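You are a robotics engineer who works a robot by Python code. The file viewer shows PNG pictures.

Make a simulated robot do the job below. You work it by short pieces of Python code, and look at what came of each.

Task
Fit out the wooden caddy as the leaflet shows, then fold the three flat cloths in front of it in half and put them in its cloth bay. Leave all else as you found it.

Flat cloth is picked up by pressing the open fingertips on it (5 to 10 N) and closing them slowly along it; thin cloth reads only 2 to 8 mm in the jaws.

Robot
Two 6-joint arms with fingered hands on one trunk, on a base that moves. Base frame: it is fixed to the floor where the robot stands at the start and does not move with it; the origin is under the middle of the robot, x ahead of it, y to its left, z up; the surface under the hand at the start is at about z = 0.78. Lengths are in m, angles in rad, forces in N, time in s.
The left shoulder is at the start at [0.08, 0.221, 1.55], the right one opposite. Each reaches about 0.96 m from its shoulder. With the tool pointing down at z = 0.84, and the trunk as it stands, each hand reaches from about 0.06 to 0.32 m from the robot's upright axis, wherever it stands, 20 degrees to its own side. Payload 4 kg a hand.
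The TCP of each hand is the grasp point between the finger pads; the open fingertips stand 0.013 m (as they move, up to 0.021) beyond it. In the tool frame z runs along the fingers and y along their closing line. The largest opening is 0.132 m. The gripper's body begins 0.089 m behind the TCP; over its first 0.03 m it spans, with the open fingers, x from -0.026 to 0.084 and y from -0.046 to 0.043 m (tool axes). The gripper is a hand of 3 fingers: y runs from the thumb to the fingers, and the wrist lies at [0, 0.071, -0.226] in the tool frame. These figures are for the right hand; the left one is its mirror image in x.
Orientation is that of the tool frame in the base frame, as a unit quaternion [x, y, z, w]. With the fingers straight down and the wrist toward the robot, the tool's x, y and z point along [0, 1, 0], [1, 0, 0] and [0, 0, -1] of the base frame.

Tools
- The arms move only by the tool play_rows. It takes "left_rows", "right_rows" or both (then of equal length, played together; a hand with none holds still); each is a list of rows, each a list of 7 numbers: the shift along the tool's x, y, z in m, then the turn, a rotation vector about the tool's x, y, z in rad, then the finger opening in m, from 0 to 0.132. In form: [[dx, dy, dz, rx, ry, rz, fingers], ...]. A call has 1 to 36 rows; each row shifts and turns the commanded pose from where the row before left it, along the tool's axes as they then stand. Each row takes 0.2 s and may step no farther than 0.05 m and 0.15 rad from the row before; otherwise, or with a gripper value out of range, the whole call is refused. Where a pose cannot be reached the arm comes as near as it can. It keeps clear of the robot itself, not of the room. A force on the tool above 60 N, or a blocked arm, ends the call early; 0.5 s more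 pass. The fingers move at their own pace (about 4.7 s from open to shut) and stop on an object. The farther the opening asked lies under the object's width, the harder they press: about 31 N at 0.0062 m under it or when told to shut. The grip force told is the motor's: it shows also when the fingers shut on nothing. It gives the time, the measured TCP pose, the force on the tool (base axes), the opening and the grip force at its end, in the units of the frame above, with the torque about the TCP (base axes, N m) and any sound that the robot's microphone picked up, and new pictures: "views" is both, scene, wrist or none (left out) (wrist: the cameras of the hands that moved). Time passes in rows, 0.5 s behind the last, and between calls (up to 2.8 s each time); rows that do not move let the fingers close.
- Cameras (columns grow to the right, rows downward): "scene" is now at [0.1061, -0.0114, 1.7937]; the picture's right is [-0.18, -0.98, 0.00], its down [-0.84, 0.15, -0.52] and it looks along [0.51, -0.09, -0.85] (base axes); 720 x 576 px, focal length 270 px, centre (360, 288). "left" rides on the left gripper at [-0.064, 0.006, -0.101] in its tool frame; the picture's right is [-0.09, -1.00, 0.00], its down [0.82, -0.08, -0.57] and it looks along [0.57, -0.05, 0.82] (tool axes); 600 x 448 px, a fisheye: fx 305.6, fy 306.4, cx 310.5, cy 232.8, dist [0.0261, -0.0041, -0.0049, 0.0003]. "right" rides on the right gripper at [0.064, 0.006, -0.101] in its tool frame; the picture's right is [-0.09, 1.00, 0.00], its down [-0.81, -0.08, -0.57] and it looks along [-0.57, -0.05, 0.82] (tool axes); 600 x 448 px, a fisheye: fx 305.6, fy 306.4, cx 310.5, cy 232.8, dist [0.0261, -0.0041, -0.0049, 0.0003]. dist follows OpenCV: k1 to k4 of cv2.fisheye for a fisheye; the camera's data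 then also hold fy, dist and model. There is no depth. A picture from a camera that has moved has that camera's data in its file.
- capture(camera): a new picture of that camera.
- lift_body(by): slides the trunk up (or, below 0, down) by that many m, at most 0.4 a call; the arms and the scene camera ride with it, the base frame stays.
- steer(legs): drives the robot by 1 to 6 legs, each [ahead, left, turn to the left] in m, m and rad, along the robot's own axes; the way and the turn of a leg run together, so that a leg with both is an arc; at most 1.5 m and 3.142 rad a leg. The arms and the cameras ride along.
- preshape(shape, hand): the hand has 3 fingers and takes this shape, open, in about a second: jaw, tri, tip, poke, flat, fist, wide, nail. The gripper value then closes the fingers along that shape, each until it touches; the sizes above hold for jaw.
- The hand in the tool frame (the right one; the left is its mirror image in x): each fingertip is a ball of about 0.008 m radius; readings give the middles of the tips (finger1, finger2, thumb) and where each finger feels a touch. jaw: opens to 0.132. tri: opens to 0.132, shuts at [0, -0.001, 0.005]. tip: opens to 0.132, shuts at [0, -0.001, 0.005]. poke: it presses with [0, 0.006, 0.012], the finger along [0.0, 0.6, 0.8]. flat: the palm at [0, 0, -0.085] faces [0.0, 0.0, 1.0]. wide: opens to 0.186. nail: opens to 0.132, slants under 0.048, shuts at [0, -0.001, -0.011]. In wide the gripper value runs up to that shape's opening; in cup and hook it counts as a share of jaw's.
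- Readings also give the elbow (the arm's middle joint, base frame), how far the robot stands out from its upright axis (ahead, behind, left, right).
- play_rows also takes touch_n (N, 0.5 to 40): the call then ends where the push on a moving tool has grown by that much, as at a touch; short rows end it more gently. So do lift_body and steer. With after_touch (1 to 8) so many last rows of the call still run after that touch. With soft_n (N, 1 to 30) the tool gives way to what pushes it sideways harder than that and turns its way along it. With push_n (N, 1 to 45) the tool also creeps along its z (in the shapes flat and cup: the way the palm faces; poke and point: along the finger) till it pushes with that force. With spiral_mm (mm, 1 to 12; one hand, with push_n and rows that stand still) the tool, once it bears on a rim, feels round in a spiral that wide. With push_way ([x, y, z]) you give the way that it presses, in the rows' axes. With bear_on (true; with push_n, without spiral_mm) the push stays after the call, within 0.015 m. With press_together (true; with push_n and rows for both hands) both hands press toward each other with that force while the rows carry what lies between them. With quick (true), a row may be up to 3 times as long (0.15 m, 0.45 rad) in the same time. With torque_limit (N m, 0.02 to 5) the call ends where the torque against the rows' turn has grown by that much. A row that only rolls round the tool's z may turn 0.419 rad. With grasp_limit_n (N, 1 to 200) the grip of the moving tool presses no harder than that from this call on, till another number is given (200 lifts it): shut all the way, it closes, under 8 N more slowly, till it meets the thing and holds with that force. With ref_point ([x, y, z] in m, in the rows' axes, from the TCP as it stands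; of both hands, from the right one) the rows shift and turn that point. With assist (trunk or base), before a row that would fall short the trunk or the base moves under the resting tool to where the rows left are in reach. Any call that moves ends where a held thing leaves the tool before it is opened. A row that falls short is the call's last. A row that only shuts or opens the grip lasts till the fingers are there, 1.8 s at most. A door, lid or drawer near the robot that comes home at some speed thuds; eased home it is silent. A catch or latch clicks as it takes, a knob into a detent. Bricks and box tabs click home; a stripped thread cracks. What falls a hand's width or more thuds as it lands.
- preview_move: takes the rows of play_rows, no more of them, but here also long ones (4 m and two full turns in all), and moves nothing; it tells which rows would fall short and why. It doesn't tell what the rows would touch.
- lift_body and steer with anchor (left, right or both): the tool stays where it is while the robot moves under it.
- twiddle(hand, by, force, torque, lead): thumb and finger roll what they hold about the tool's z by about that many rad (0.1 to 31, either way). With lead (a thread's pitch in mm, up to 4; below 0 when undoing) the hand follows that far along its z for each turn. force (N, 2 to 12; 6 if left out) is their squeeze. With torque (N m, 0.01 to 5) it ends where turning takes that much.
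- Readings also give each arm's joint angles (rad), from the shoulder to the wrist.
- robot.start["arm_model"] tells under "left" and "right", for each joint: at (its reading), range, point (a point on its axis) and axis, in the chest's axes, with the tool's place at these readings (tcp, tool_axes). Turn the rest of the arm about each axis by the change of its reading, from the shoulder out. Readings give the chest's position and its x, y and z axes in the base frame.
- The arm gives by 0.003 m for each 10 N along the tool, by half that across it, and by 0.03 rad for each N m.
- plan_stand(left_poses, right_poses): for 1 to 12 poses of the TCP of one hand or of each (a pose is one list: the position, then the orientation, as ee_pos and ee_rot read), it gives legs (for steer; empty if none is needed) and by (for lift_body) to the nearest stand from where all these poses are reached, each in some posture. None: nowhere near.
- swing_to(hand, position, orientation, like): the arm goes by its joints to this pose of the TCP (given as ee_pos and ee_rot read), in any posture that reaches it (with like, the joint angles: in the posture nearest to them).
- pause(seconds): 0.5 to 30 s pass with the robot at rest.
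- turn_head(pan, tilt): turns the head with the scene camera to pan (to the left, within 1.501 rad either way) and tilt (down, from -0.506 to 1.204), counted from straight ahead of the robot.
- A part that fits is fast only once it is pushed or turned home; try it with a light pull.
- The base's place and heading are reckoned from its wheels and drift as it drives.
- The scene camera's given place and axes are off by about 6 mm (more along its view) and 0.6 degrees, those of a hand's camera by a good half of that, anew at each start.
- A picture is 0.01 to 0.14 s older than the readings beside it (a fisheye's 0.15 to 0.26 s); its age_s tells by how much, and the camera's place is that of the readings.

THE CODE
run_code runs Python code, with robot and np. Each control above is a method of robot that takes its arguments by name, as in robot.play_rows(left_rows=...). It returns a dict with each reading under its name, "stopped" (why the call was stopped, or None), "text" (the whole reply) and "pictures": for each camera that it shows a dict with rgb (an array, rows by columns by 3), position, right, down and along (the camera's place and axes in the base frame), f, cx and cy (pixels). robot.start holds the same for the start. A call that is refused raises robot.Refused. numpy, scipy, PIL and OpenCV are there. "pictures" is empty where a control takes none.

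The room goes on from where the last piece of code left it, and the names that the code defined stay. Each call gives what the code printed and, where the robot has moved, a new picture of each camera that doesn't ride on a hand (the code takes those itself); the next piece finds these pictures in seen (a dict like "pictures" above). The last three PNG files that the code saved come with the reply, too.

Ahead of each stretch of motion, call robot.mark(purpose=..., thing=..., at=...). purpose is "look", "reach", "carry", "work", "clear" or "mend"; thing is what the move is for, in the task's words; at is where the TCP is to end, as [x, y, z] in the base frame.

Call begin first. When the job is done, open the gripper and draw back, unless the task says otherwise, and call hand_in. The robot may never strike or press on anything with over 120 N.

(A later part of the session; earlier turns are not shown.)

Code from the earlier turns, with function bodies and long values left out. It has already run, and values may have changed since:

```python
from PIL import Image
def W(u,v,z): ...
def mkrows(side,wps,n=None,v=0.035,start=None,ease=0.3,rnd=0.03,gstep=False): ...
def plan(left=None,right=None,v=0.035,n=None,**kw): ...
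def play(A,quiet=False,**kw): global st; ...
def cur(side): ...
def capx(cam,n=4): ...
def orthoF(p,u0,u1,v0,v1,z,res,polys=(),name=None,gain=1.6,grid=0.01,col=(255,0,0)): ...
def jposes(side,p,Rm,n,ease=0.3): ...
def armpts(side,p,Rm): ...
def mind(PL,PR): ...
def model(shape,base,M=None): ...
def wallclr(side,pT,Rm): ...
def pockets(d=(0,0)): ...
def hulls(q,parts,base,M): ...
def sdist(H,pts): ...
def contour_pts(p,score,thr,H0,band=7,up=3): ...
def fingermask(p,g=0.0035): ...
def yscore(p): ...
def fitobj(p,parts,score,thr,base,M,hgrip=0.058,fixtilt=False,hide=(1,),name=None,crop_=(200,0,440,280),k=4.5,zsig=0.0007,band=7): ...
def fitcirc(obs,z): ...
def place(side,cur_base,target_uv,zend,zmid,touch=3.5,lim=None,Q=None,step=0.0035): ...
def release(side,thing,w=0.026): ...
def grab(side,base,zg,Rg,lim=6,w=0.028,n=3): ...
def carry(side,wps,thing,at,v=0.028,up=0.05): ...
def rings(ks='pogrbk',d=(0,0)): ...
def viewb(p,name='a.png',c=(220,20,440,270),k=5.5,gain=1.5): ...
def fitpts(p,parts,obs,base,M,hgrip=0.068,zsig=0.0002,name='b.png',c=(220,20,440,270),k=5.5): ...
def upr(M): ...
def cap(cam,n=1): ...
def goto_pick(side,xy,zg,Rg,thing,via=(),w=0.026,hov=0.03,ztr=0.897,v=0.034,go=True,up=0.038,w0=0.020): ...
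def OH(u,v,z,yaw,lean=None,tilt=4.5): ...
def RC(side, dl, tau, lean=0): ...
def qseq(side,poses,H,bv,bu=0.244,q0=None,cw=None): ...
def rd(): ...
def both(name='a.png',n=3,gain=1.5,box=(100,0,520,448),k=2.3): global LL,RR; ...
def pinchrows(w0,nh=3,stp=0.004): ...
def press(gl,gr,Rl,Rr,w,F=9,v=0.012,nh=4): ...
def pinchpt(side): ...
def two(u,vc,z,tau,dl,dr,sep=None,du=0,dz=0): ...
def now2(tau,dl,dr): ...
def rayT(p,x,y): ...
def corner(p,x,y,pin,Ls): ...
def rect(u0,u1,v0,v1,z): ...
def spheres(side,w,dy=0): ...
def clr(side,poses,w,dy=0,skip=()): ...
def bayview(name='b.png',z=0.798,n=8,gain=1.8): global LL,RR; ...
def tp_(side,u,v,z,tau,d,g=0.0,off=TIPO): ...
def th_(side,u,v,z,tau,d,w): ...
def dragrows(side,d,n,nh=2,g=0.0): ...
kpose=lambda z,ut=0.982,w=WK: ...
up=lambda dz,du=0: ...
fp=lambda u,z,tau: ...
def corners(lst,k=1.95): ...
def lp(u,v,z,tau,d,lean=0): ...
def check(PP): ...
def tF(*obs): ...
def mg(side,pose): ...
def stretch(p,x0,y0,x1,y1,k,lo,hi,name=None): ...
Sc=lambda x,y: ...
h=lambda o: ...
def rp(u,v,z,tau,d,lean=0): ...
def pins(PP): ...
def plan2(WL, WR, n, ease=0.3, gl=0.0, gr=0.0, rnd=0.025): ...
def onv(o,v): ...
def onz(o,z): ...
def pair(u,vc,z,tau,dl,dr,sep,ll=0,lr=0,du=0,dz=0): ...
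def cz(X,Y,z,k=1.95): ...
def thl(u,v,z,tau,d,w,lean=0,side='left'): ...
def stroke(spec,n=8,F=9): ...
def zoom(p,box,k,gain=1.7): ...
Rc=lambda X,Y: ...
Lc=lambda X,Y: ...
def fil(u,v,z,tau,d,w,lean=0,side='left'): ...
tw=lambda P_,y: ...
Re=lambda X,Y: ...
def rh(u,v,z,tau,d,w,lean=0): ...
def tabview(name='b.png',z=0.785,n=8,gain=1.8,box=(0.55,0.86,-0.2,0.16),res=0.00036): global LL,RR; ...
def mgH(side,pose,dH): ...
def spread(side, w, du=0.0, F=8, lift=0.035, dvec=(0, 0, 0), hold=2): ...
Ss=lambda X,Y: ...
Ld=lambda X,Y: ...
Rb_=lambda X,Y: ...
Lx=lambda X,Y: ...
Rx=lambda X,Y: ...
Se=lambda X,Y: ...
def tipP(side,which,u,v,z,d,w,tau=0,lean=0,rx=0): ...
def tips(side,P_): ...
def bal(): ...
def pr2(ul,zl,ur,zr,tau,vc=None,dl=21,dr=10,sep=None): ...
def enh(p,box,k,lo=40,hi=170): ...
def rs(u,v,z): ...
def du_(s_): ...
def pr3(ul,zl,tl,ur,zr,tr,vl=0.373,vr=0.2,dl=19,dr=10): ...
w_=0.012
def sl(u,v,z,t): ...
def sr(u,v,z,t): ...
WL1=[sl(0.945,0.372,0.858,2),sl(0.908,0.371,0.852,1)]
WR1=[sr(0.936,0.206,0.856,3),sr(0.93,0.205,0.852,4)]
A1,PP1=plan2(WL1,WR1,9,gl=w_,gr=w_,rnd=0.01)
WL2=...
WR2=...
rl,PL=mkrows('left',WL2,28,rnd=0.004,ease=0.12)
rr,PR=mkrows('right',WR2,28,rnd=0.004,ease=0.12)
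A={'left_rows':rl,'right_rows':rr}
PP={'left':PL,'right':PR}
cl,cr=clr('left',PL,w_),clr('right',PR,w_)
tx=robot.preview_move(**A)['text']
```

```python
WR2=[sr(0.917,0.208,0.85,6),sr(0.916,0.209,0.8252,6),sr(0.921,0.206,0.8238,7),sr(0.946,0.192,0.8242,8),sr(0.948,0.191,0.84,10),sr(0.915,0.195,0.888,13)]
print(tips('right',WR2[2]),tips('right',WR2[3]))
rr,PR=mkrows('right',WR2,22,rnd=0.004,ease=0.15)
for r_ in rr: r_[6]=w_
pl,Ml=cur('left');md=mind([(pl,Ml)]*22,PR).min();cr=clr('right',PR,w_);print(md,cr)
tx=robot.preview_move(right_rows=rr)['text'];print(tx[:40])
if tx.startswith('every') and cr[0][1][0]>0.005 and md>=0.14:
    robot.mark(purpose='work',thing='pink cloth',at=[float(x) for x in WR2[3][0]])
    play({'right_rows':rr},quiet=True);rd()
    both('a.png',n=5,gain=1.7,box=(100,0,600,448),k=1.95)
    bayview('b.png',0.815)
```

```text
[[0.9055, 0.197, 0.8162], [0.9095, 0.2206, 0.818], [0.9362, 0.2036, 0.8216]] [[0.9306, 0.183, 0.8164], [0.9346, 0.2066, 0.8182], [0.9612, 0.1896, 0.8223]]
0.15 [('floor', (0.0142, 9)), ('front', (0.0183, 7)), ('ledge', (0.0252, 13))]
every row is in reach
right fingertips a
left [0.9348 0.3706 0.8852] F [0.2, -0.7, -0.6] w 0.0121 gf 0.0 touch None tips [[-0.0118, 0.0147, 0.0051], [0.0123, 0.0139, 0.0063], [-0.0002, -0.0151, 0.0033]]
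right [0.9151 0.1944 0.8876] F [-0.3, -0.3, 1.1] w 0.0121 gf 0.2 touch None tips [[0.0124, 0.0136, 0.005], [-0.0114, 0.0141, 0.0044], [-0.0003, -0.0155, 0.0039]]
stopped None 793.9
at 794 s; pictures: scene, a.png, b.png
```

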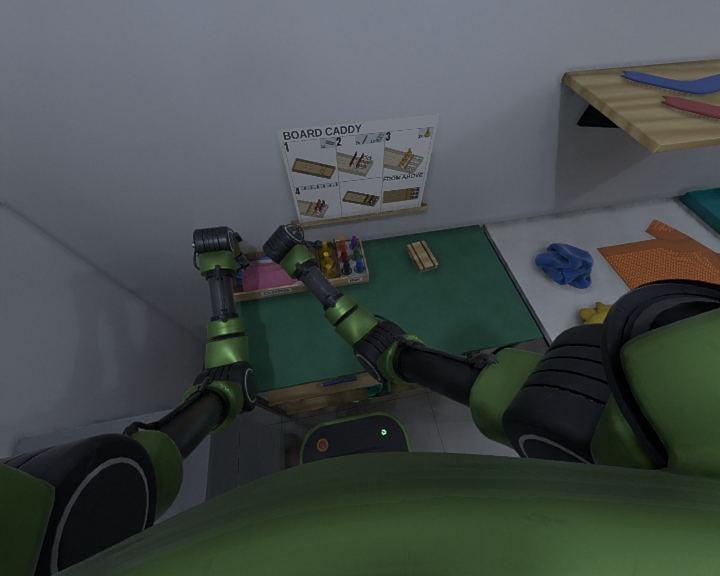

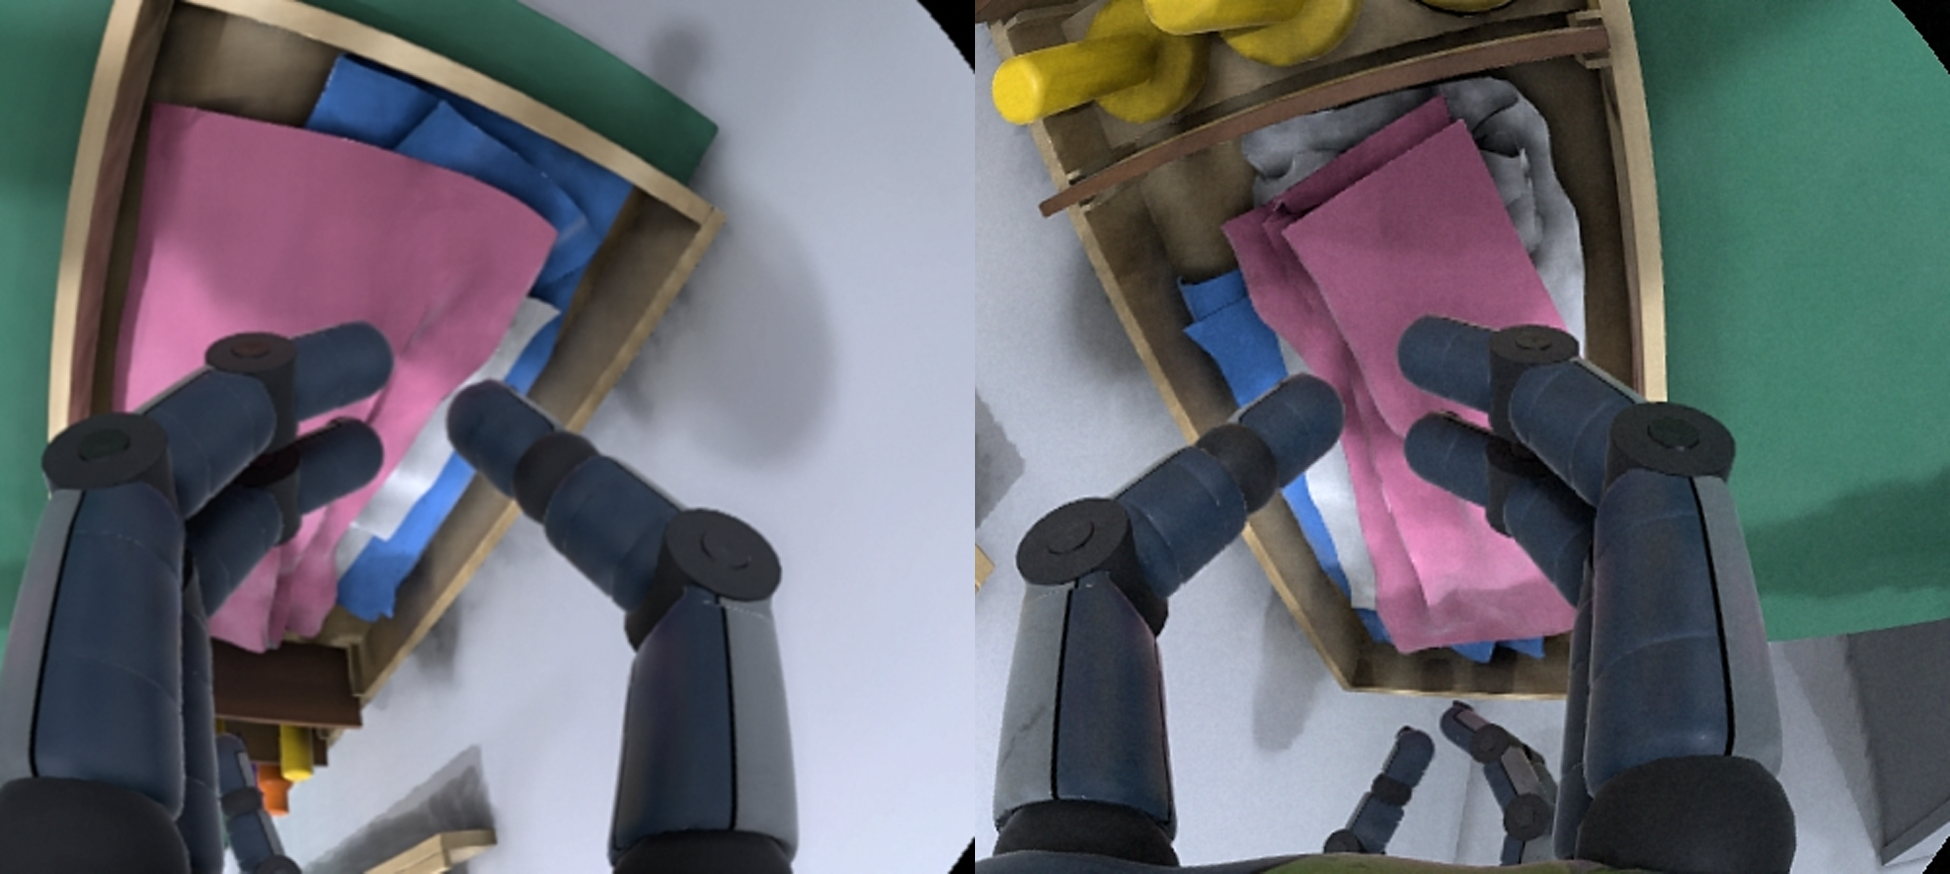

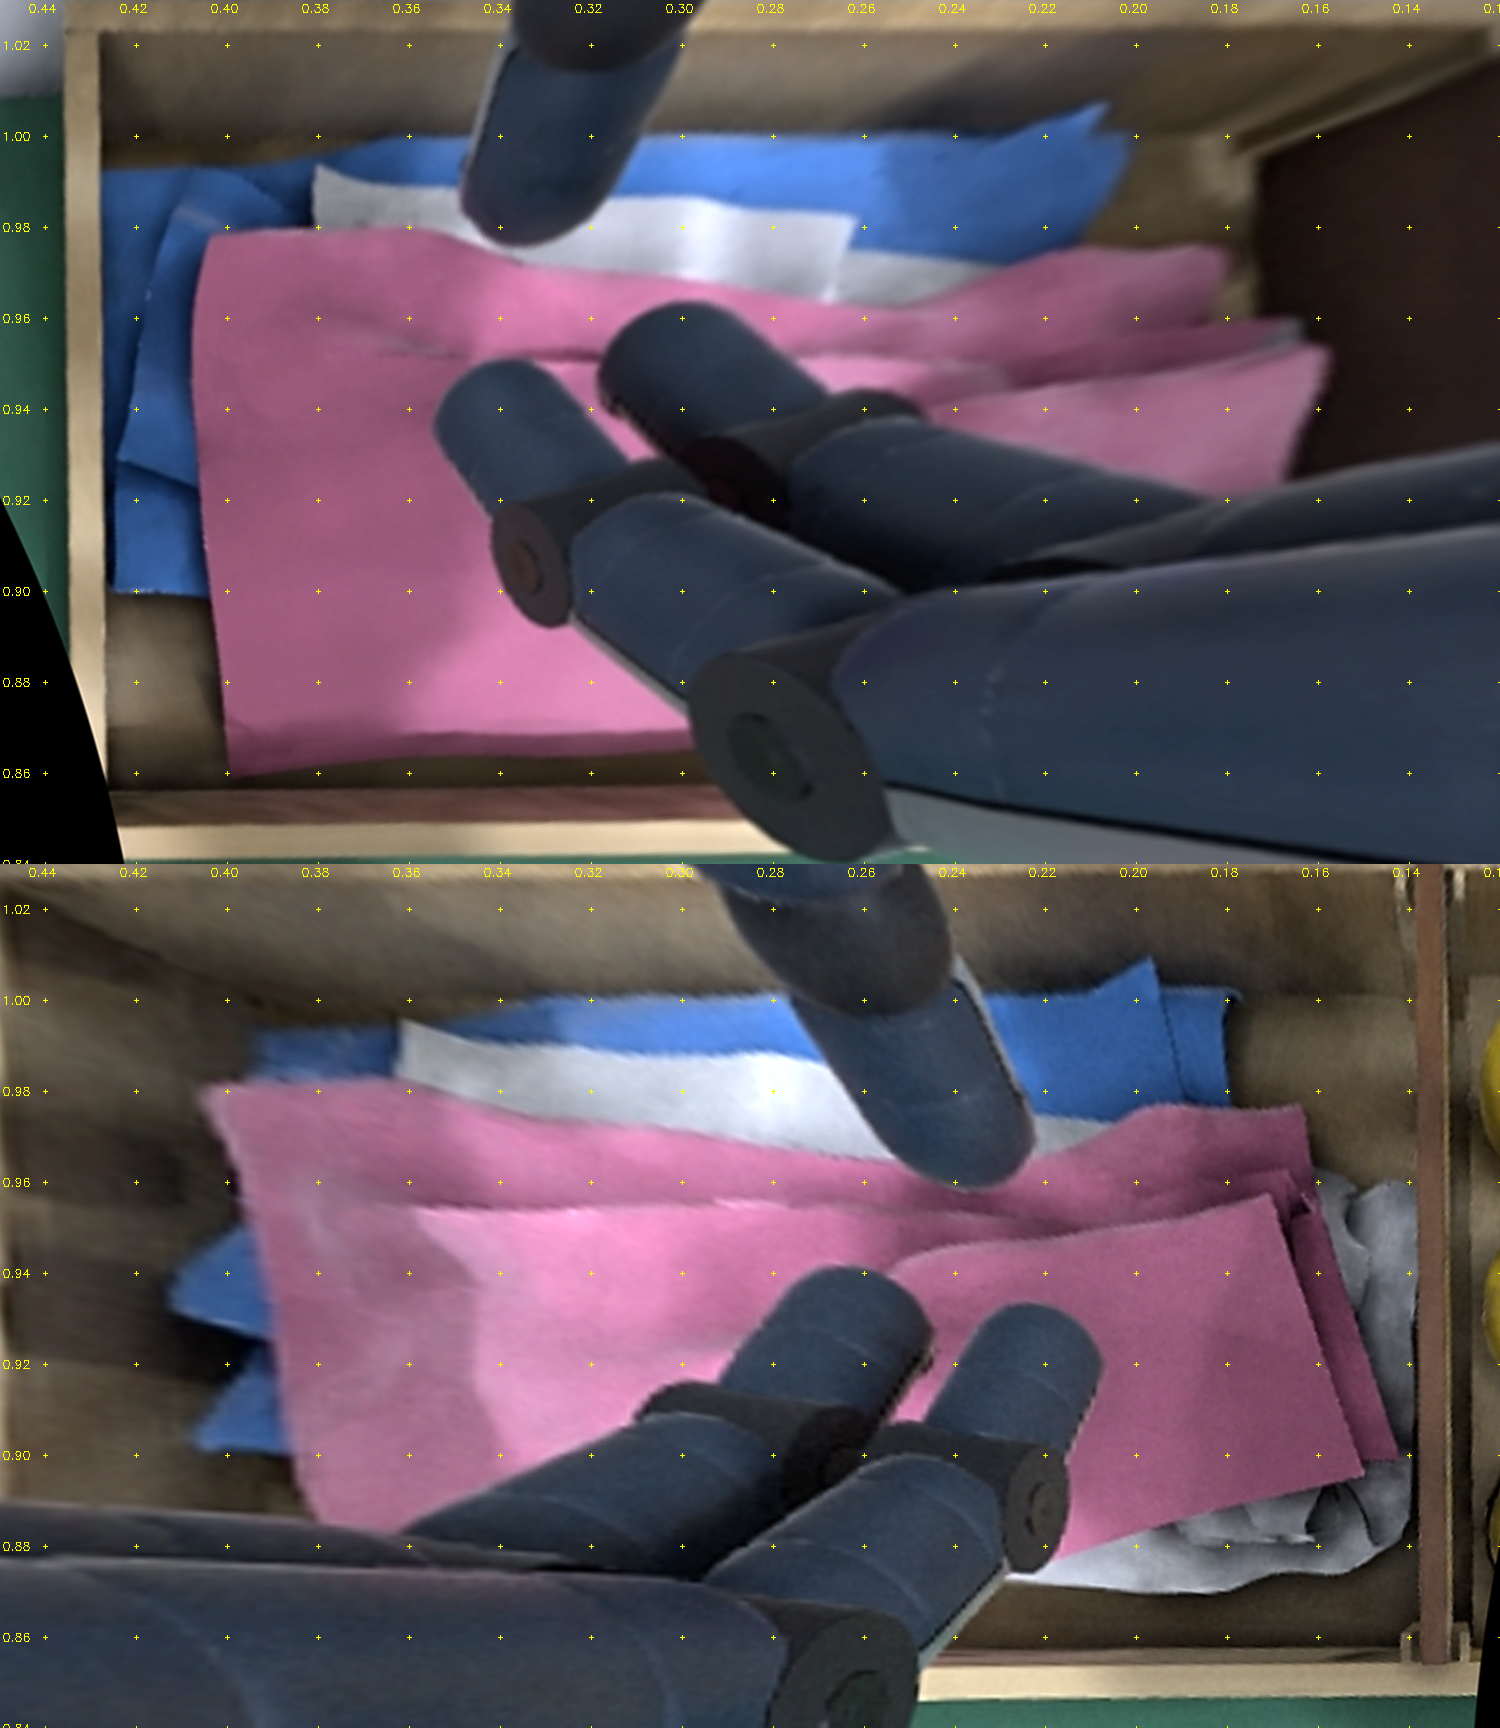

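```python
wl=[(W(0.86,0.368,0.92),RC('left',21,8,3),0.1),(W(0.64,0.35,0.96),RC('left',26,2,3),0.1)]
wr=[(W(0.83,0.17,0.93),RC('right',10,10,3),0.1),(W(0.66,-0.02,0.935),RC('right',14,2,3),0.1)]
A,PP=plan(left=wl,right=wr,n=14,rnd=0.05)
for s_ in A:
    for i,r_ in enumerate(A[s_]): r_[6]=w_ if i<3 else 0.11
check(PP);cl,cr=clr('left',PP['left'][3:],0.11),clr('right',PP['right'][3:],0.11);print(cl,cr)
tx=robot.preview_move(**A)['text'];print(tx[:40])
if tx.startswith('every') and min(cl[0][1][0],cr[0][1][0])>0.008 and mind(PP['left'],PP['right']).min()>=0.14:
    robot.mark(purpose='clear',thing='pink cloth',at=[float(x) for x in wr[-1][0]])
    play(A,quiet=True);rd()
    p=capx('scene',12)
    Image.fromarray(orthoF(p,0.82,1.05,-0.06,0.46,0.812,0.0003,gain=2.2,grid=0.02)).save('c.png')
    Image.fromarray(zoom(p,(200,100,560,420),4.5,1.9)).save('b.png')
    both('a.png',n=5,gain=1.6,box=(0,0,600,448),k=1.6)
```

```text
left rows 14 min margin 0.05 at 13 end 0.05 [ 0.01 -0.18  0.    2.52 -0.24 -1.63 -2.78]
right rows 14 min margin 0.18 at 13 end 0.18 [-0.37 -0.14  0.    2.39 -0.36 -1.59 -2.63]
left [0.18 0.18 0.18 0.18 0.18 0.18 0.19 0.19 0.2  0.2  0.16 0.1  0.07 0.05] dq 0.1 [ 0.01 -0.18  0.    2.52 -0.24 -1.63 -2.78]
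right [0.72 0.69 0.66 0.62 0.59 0.56 0.54 0.51 0.44 0.36 0.29 0.23 0.2  0.18] dq 0.13 [-0.37 -0.14  0.    2.39 -0.36 -1.59 -2.63]
arms [0.16 0.17 0.17 0.18 0.2  0.21 0.23 0.25 0.27 0.29 0.31 0.33 0.34 0.35]
[('front', (0.0716, 0)), ('left', (0.0885, 0)), ('wall', (0.09, 0))] [('pegs', (0.0657, 2)), ('div', (0.0753, 0)), ('bott', (0.0769, 4))]
every row is in reach
left fingertips at
left [0.6392 0.3501 0.9593] F [0.2, -0.9, -0.1] w 0.1082 gf 0.0 touch None tips [[-0.0125, 0.0627, 0.0051], [0.012, 0.0615, 0.005], [0.0005, -0.0632, 0.0038]]
right [ 0.6613 -0.0216  0.9353] F [0.4, -0.1, 1.0] w 0.1102 gf 0.1 touch None tips [[0.012, 0.062, 0.006], [-0.0123, 0.0636, 0.0048], [-0.0002, -0.0646, 0.0048]]
stopped None 797.2
at 797 s; pictures: scene, c.png, b.png, a.png
```

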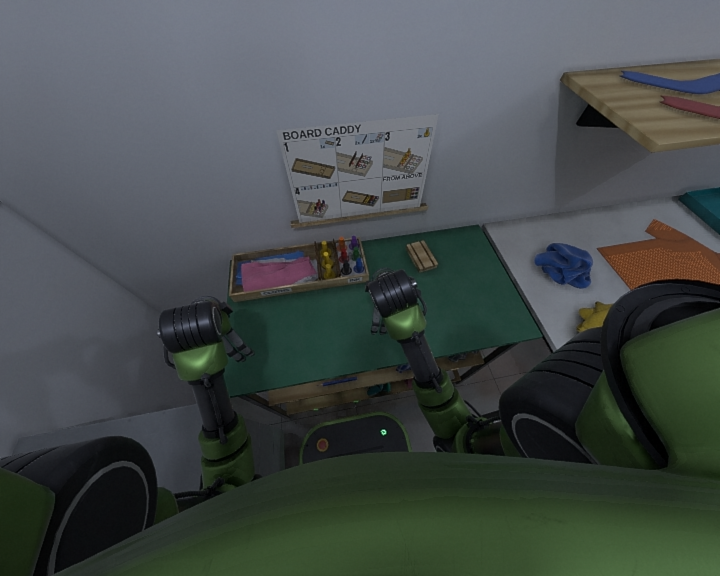

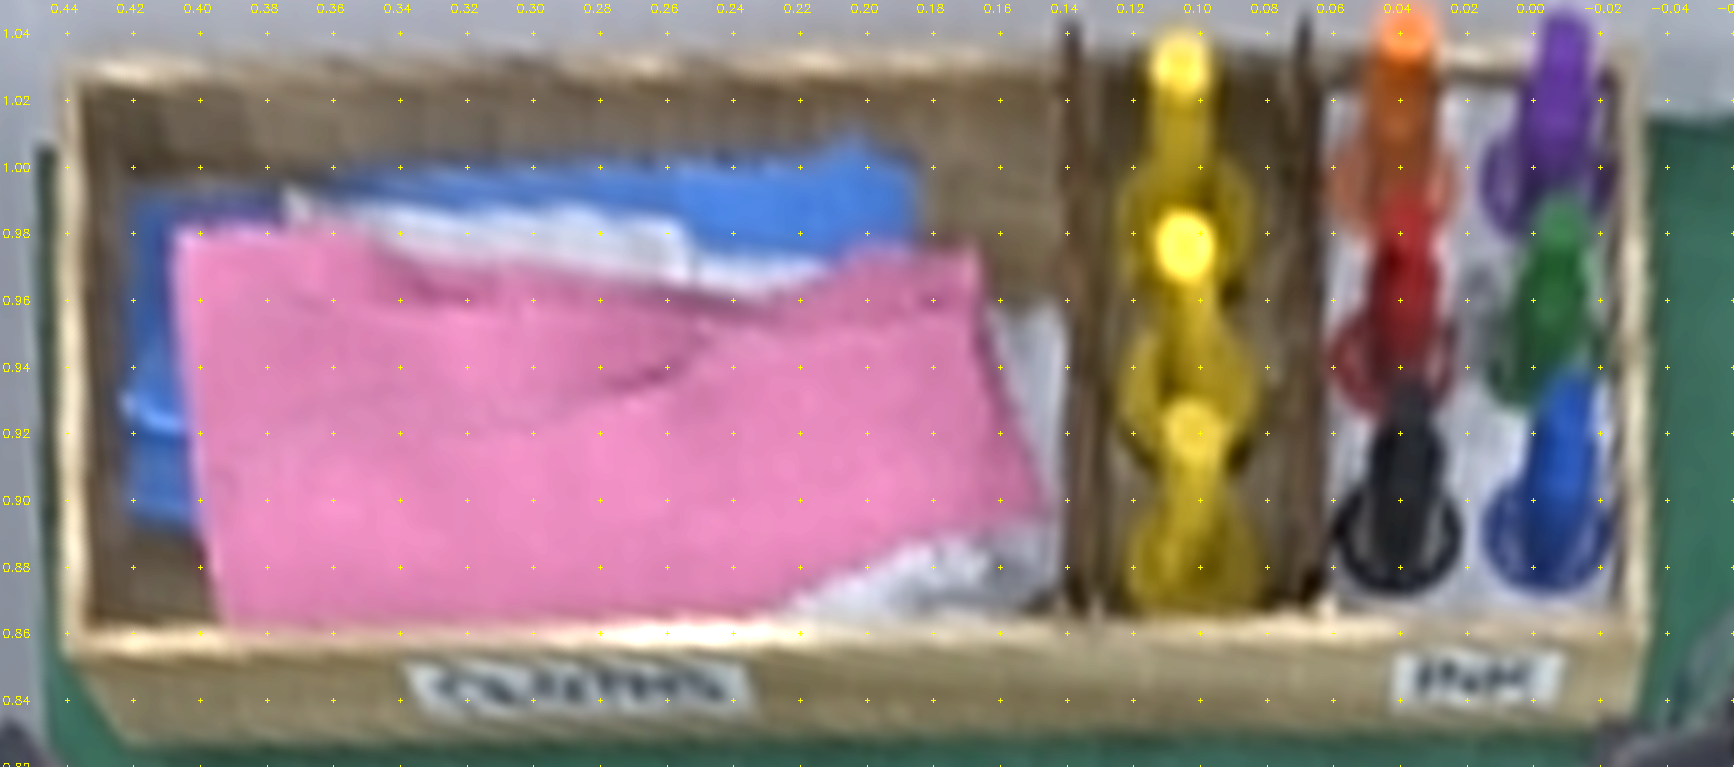

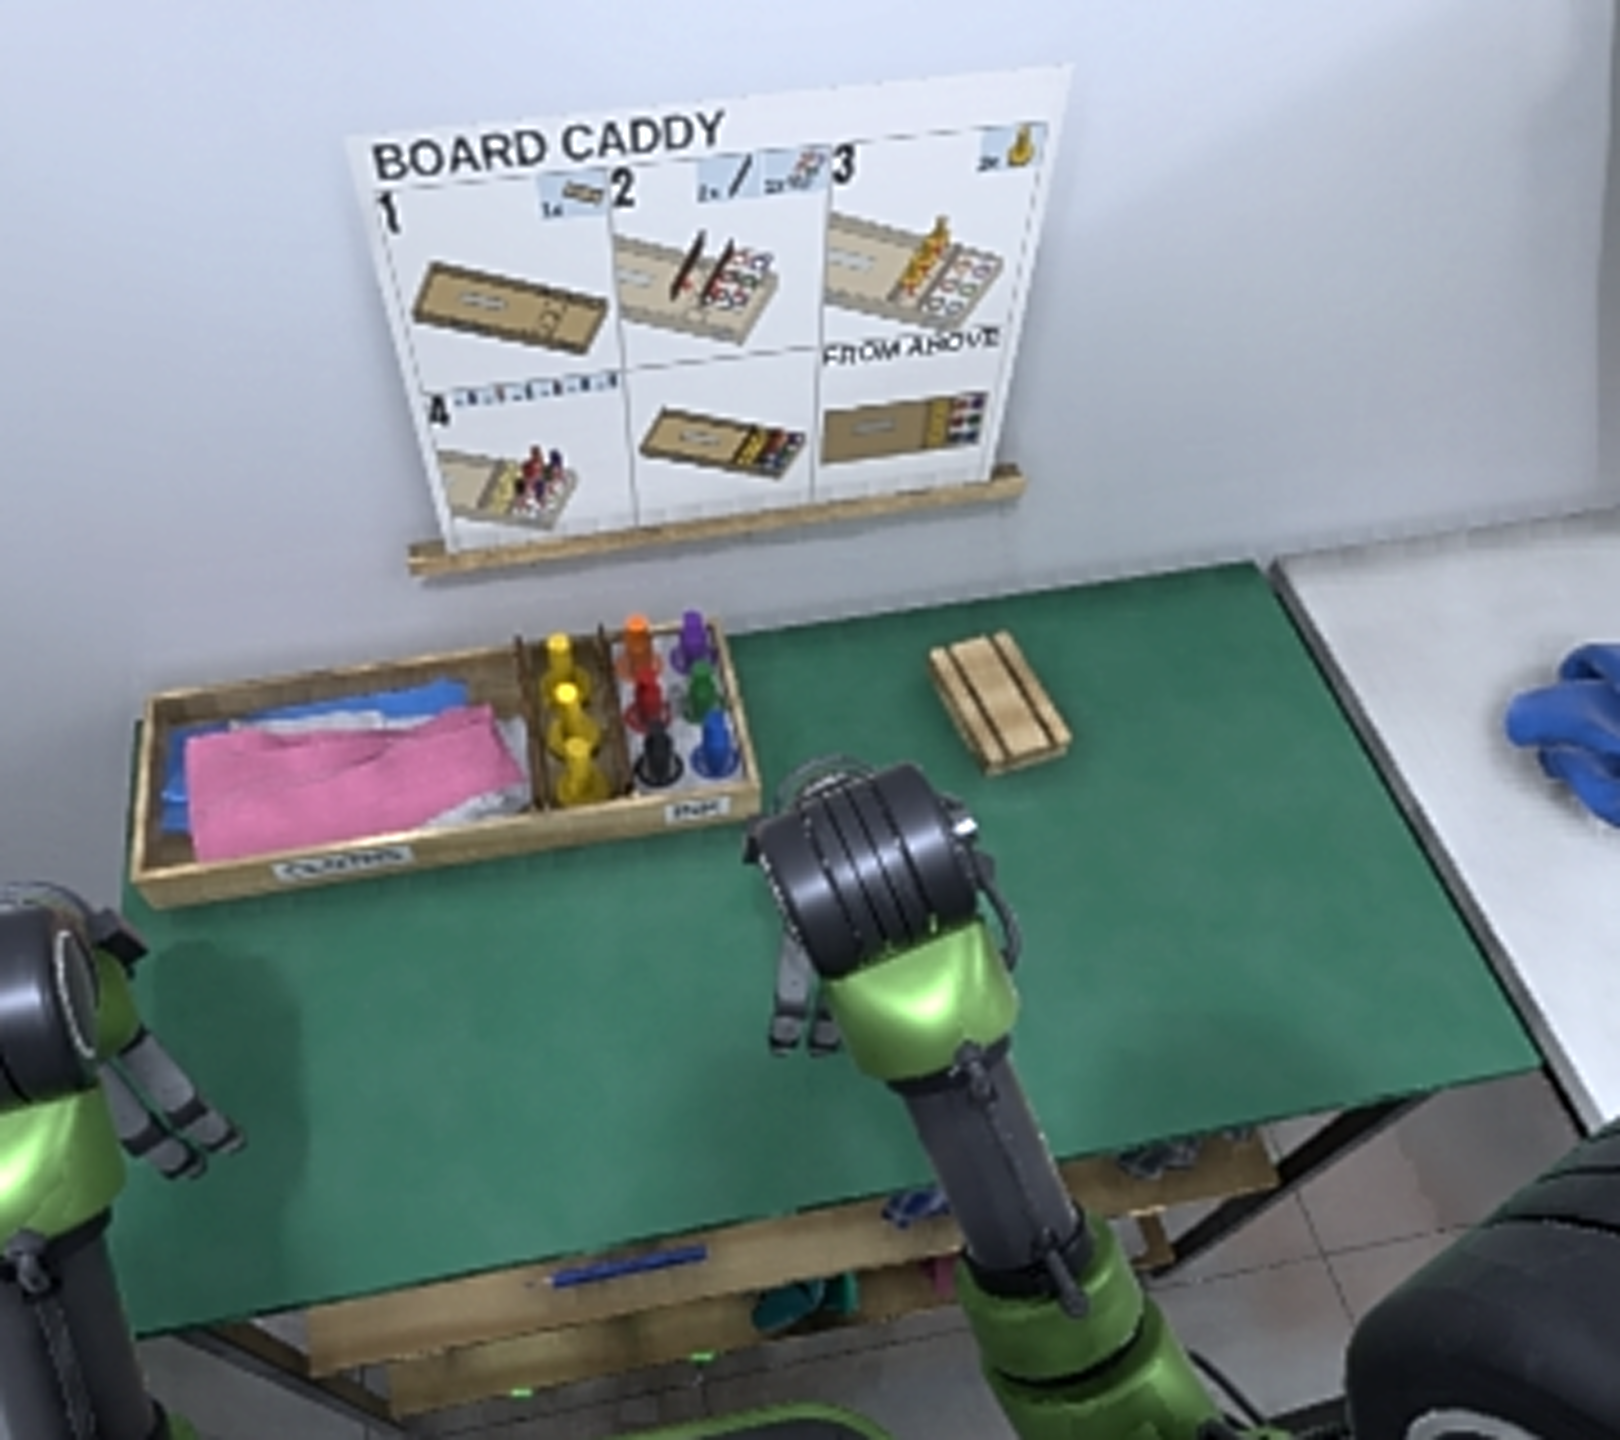

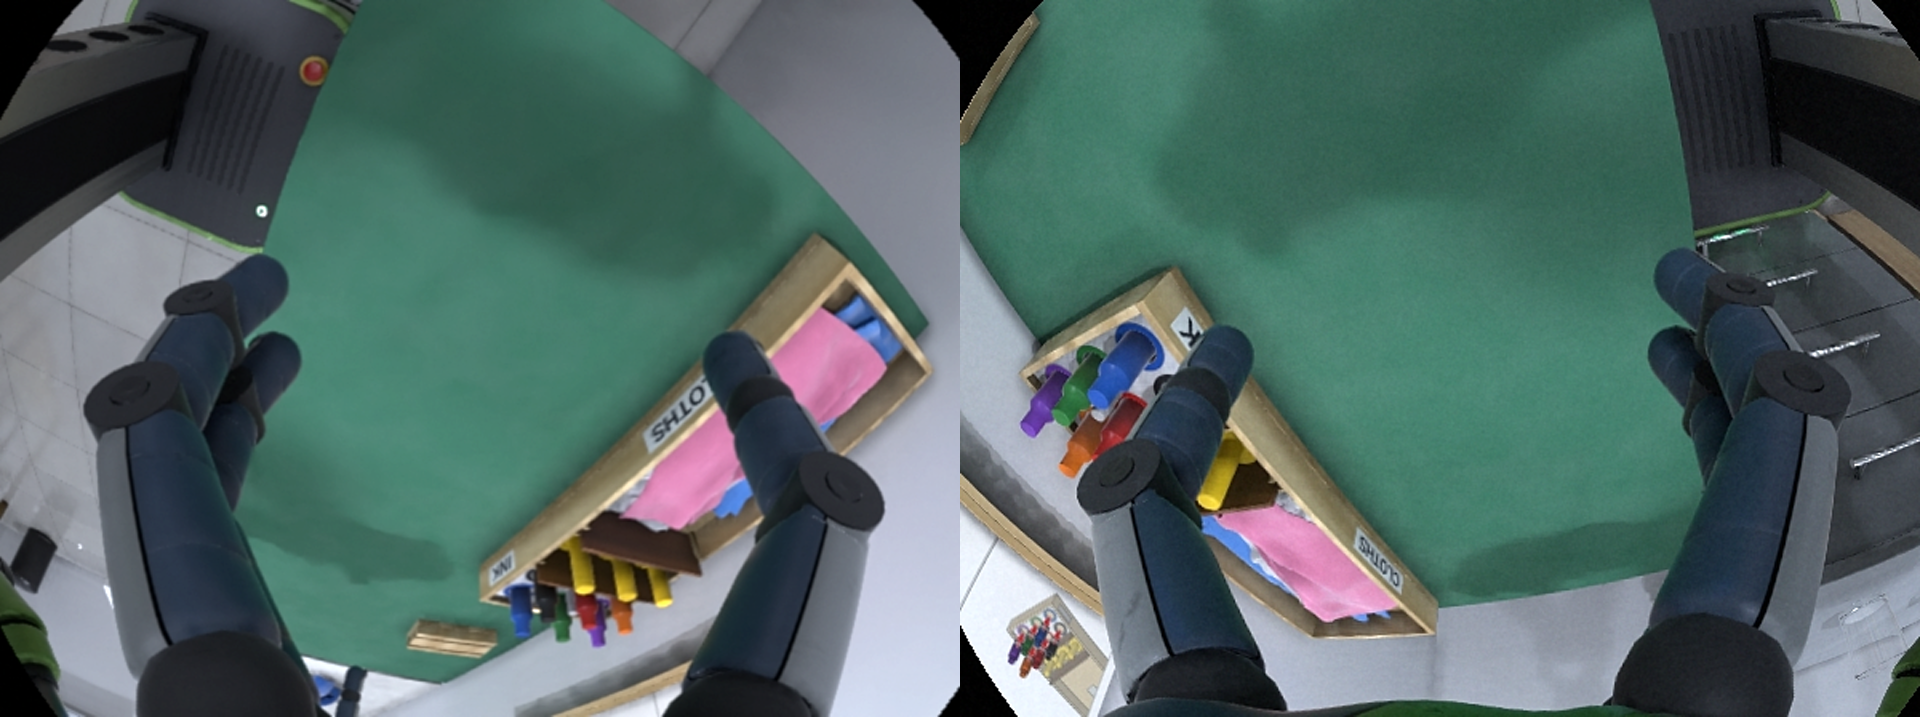

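```python
from PIL import Image
import numpy as np
for cam in ("scene","left","right"):
    r = robot.capture(camera=cam)
    p = r["pictures"][cam]
    im = Image.fromarray(np.asarray(p["rgb"]).astype(np.uint8))
    im = im.resize((im.width*2, im.height*2), Image.LANCZOS)
    im.save(f"final_{cam}.png")
    print(cam, np.round(p["position"],3))
```

```text
scene [0.337 0.126 1.593]
left [0.56  0.465 1.056]
right [ 0.64  -0.028  1.032]
at 797 s; pictures: final_scene.png, final_left.png, final_right.png
```

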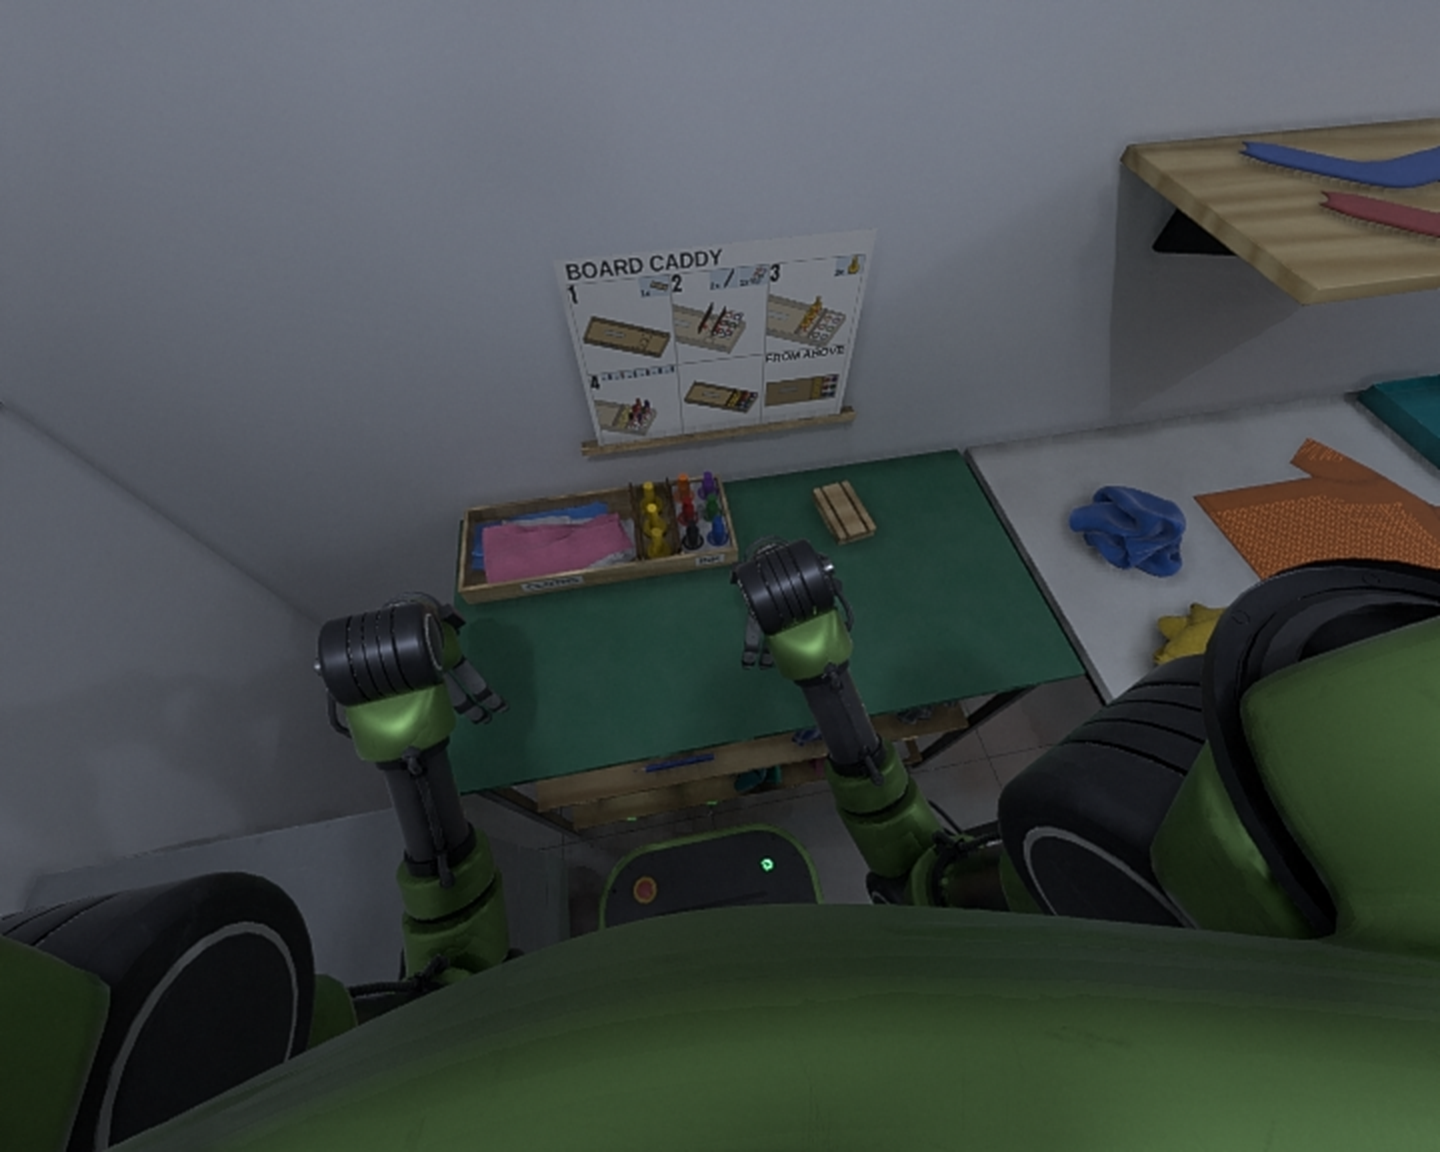

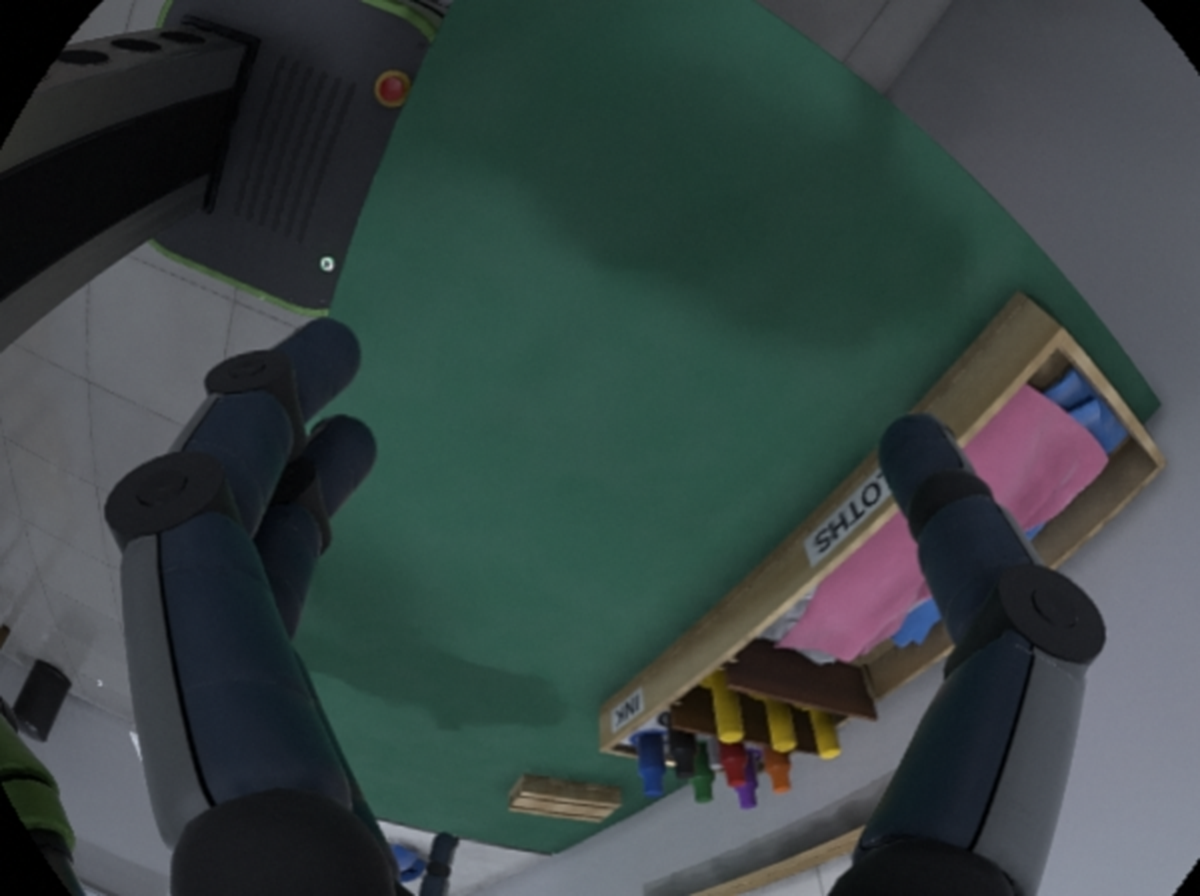

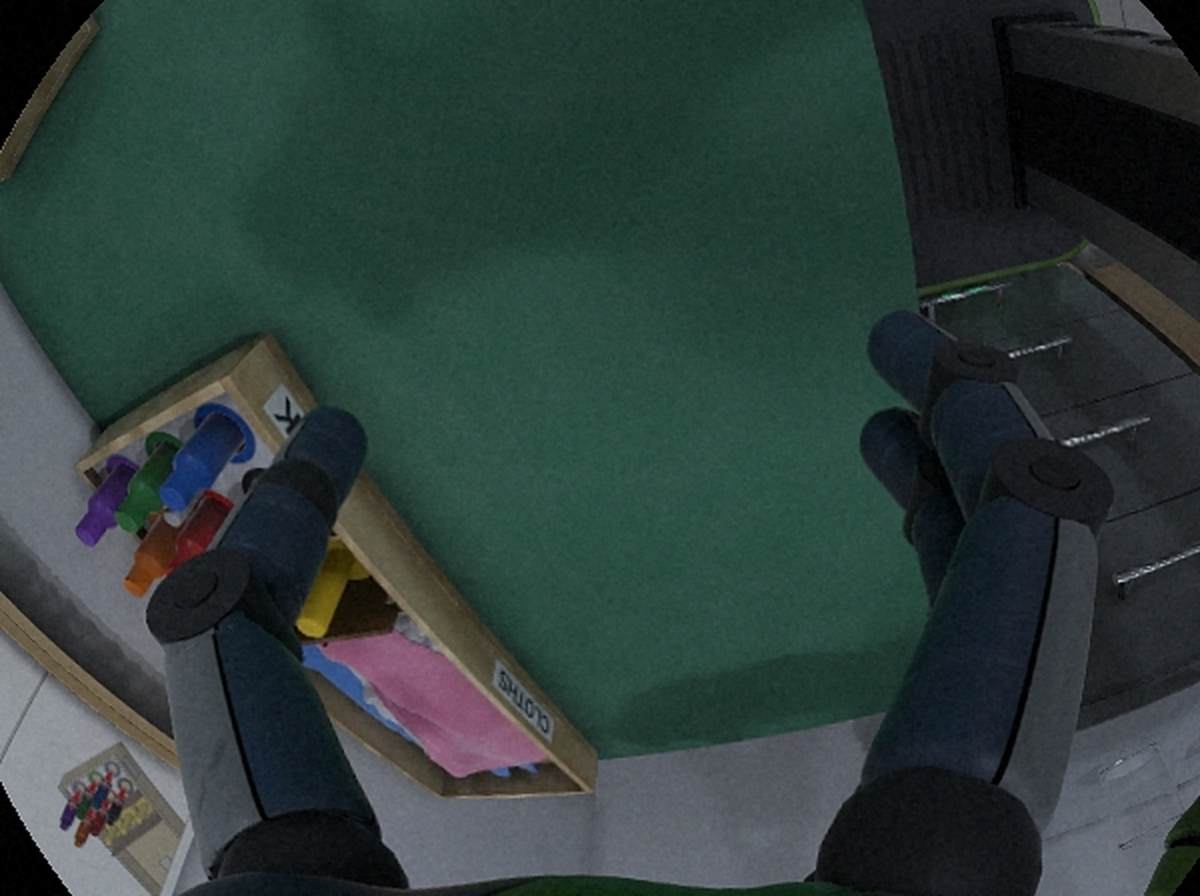

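Request:
hand_in()

```text
Handed in.
```

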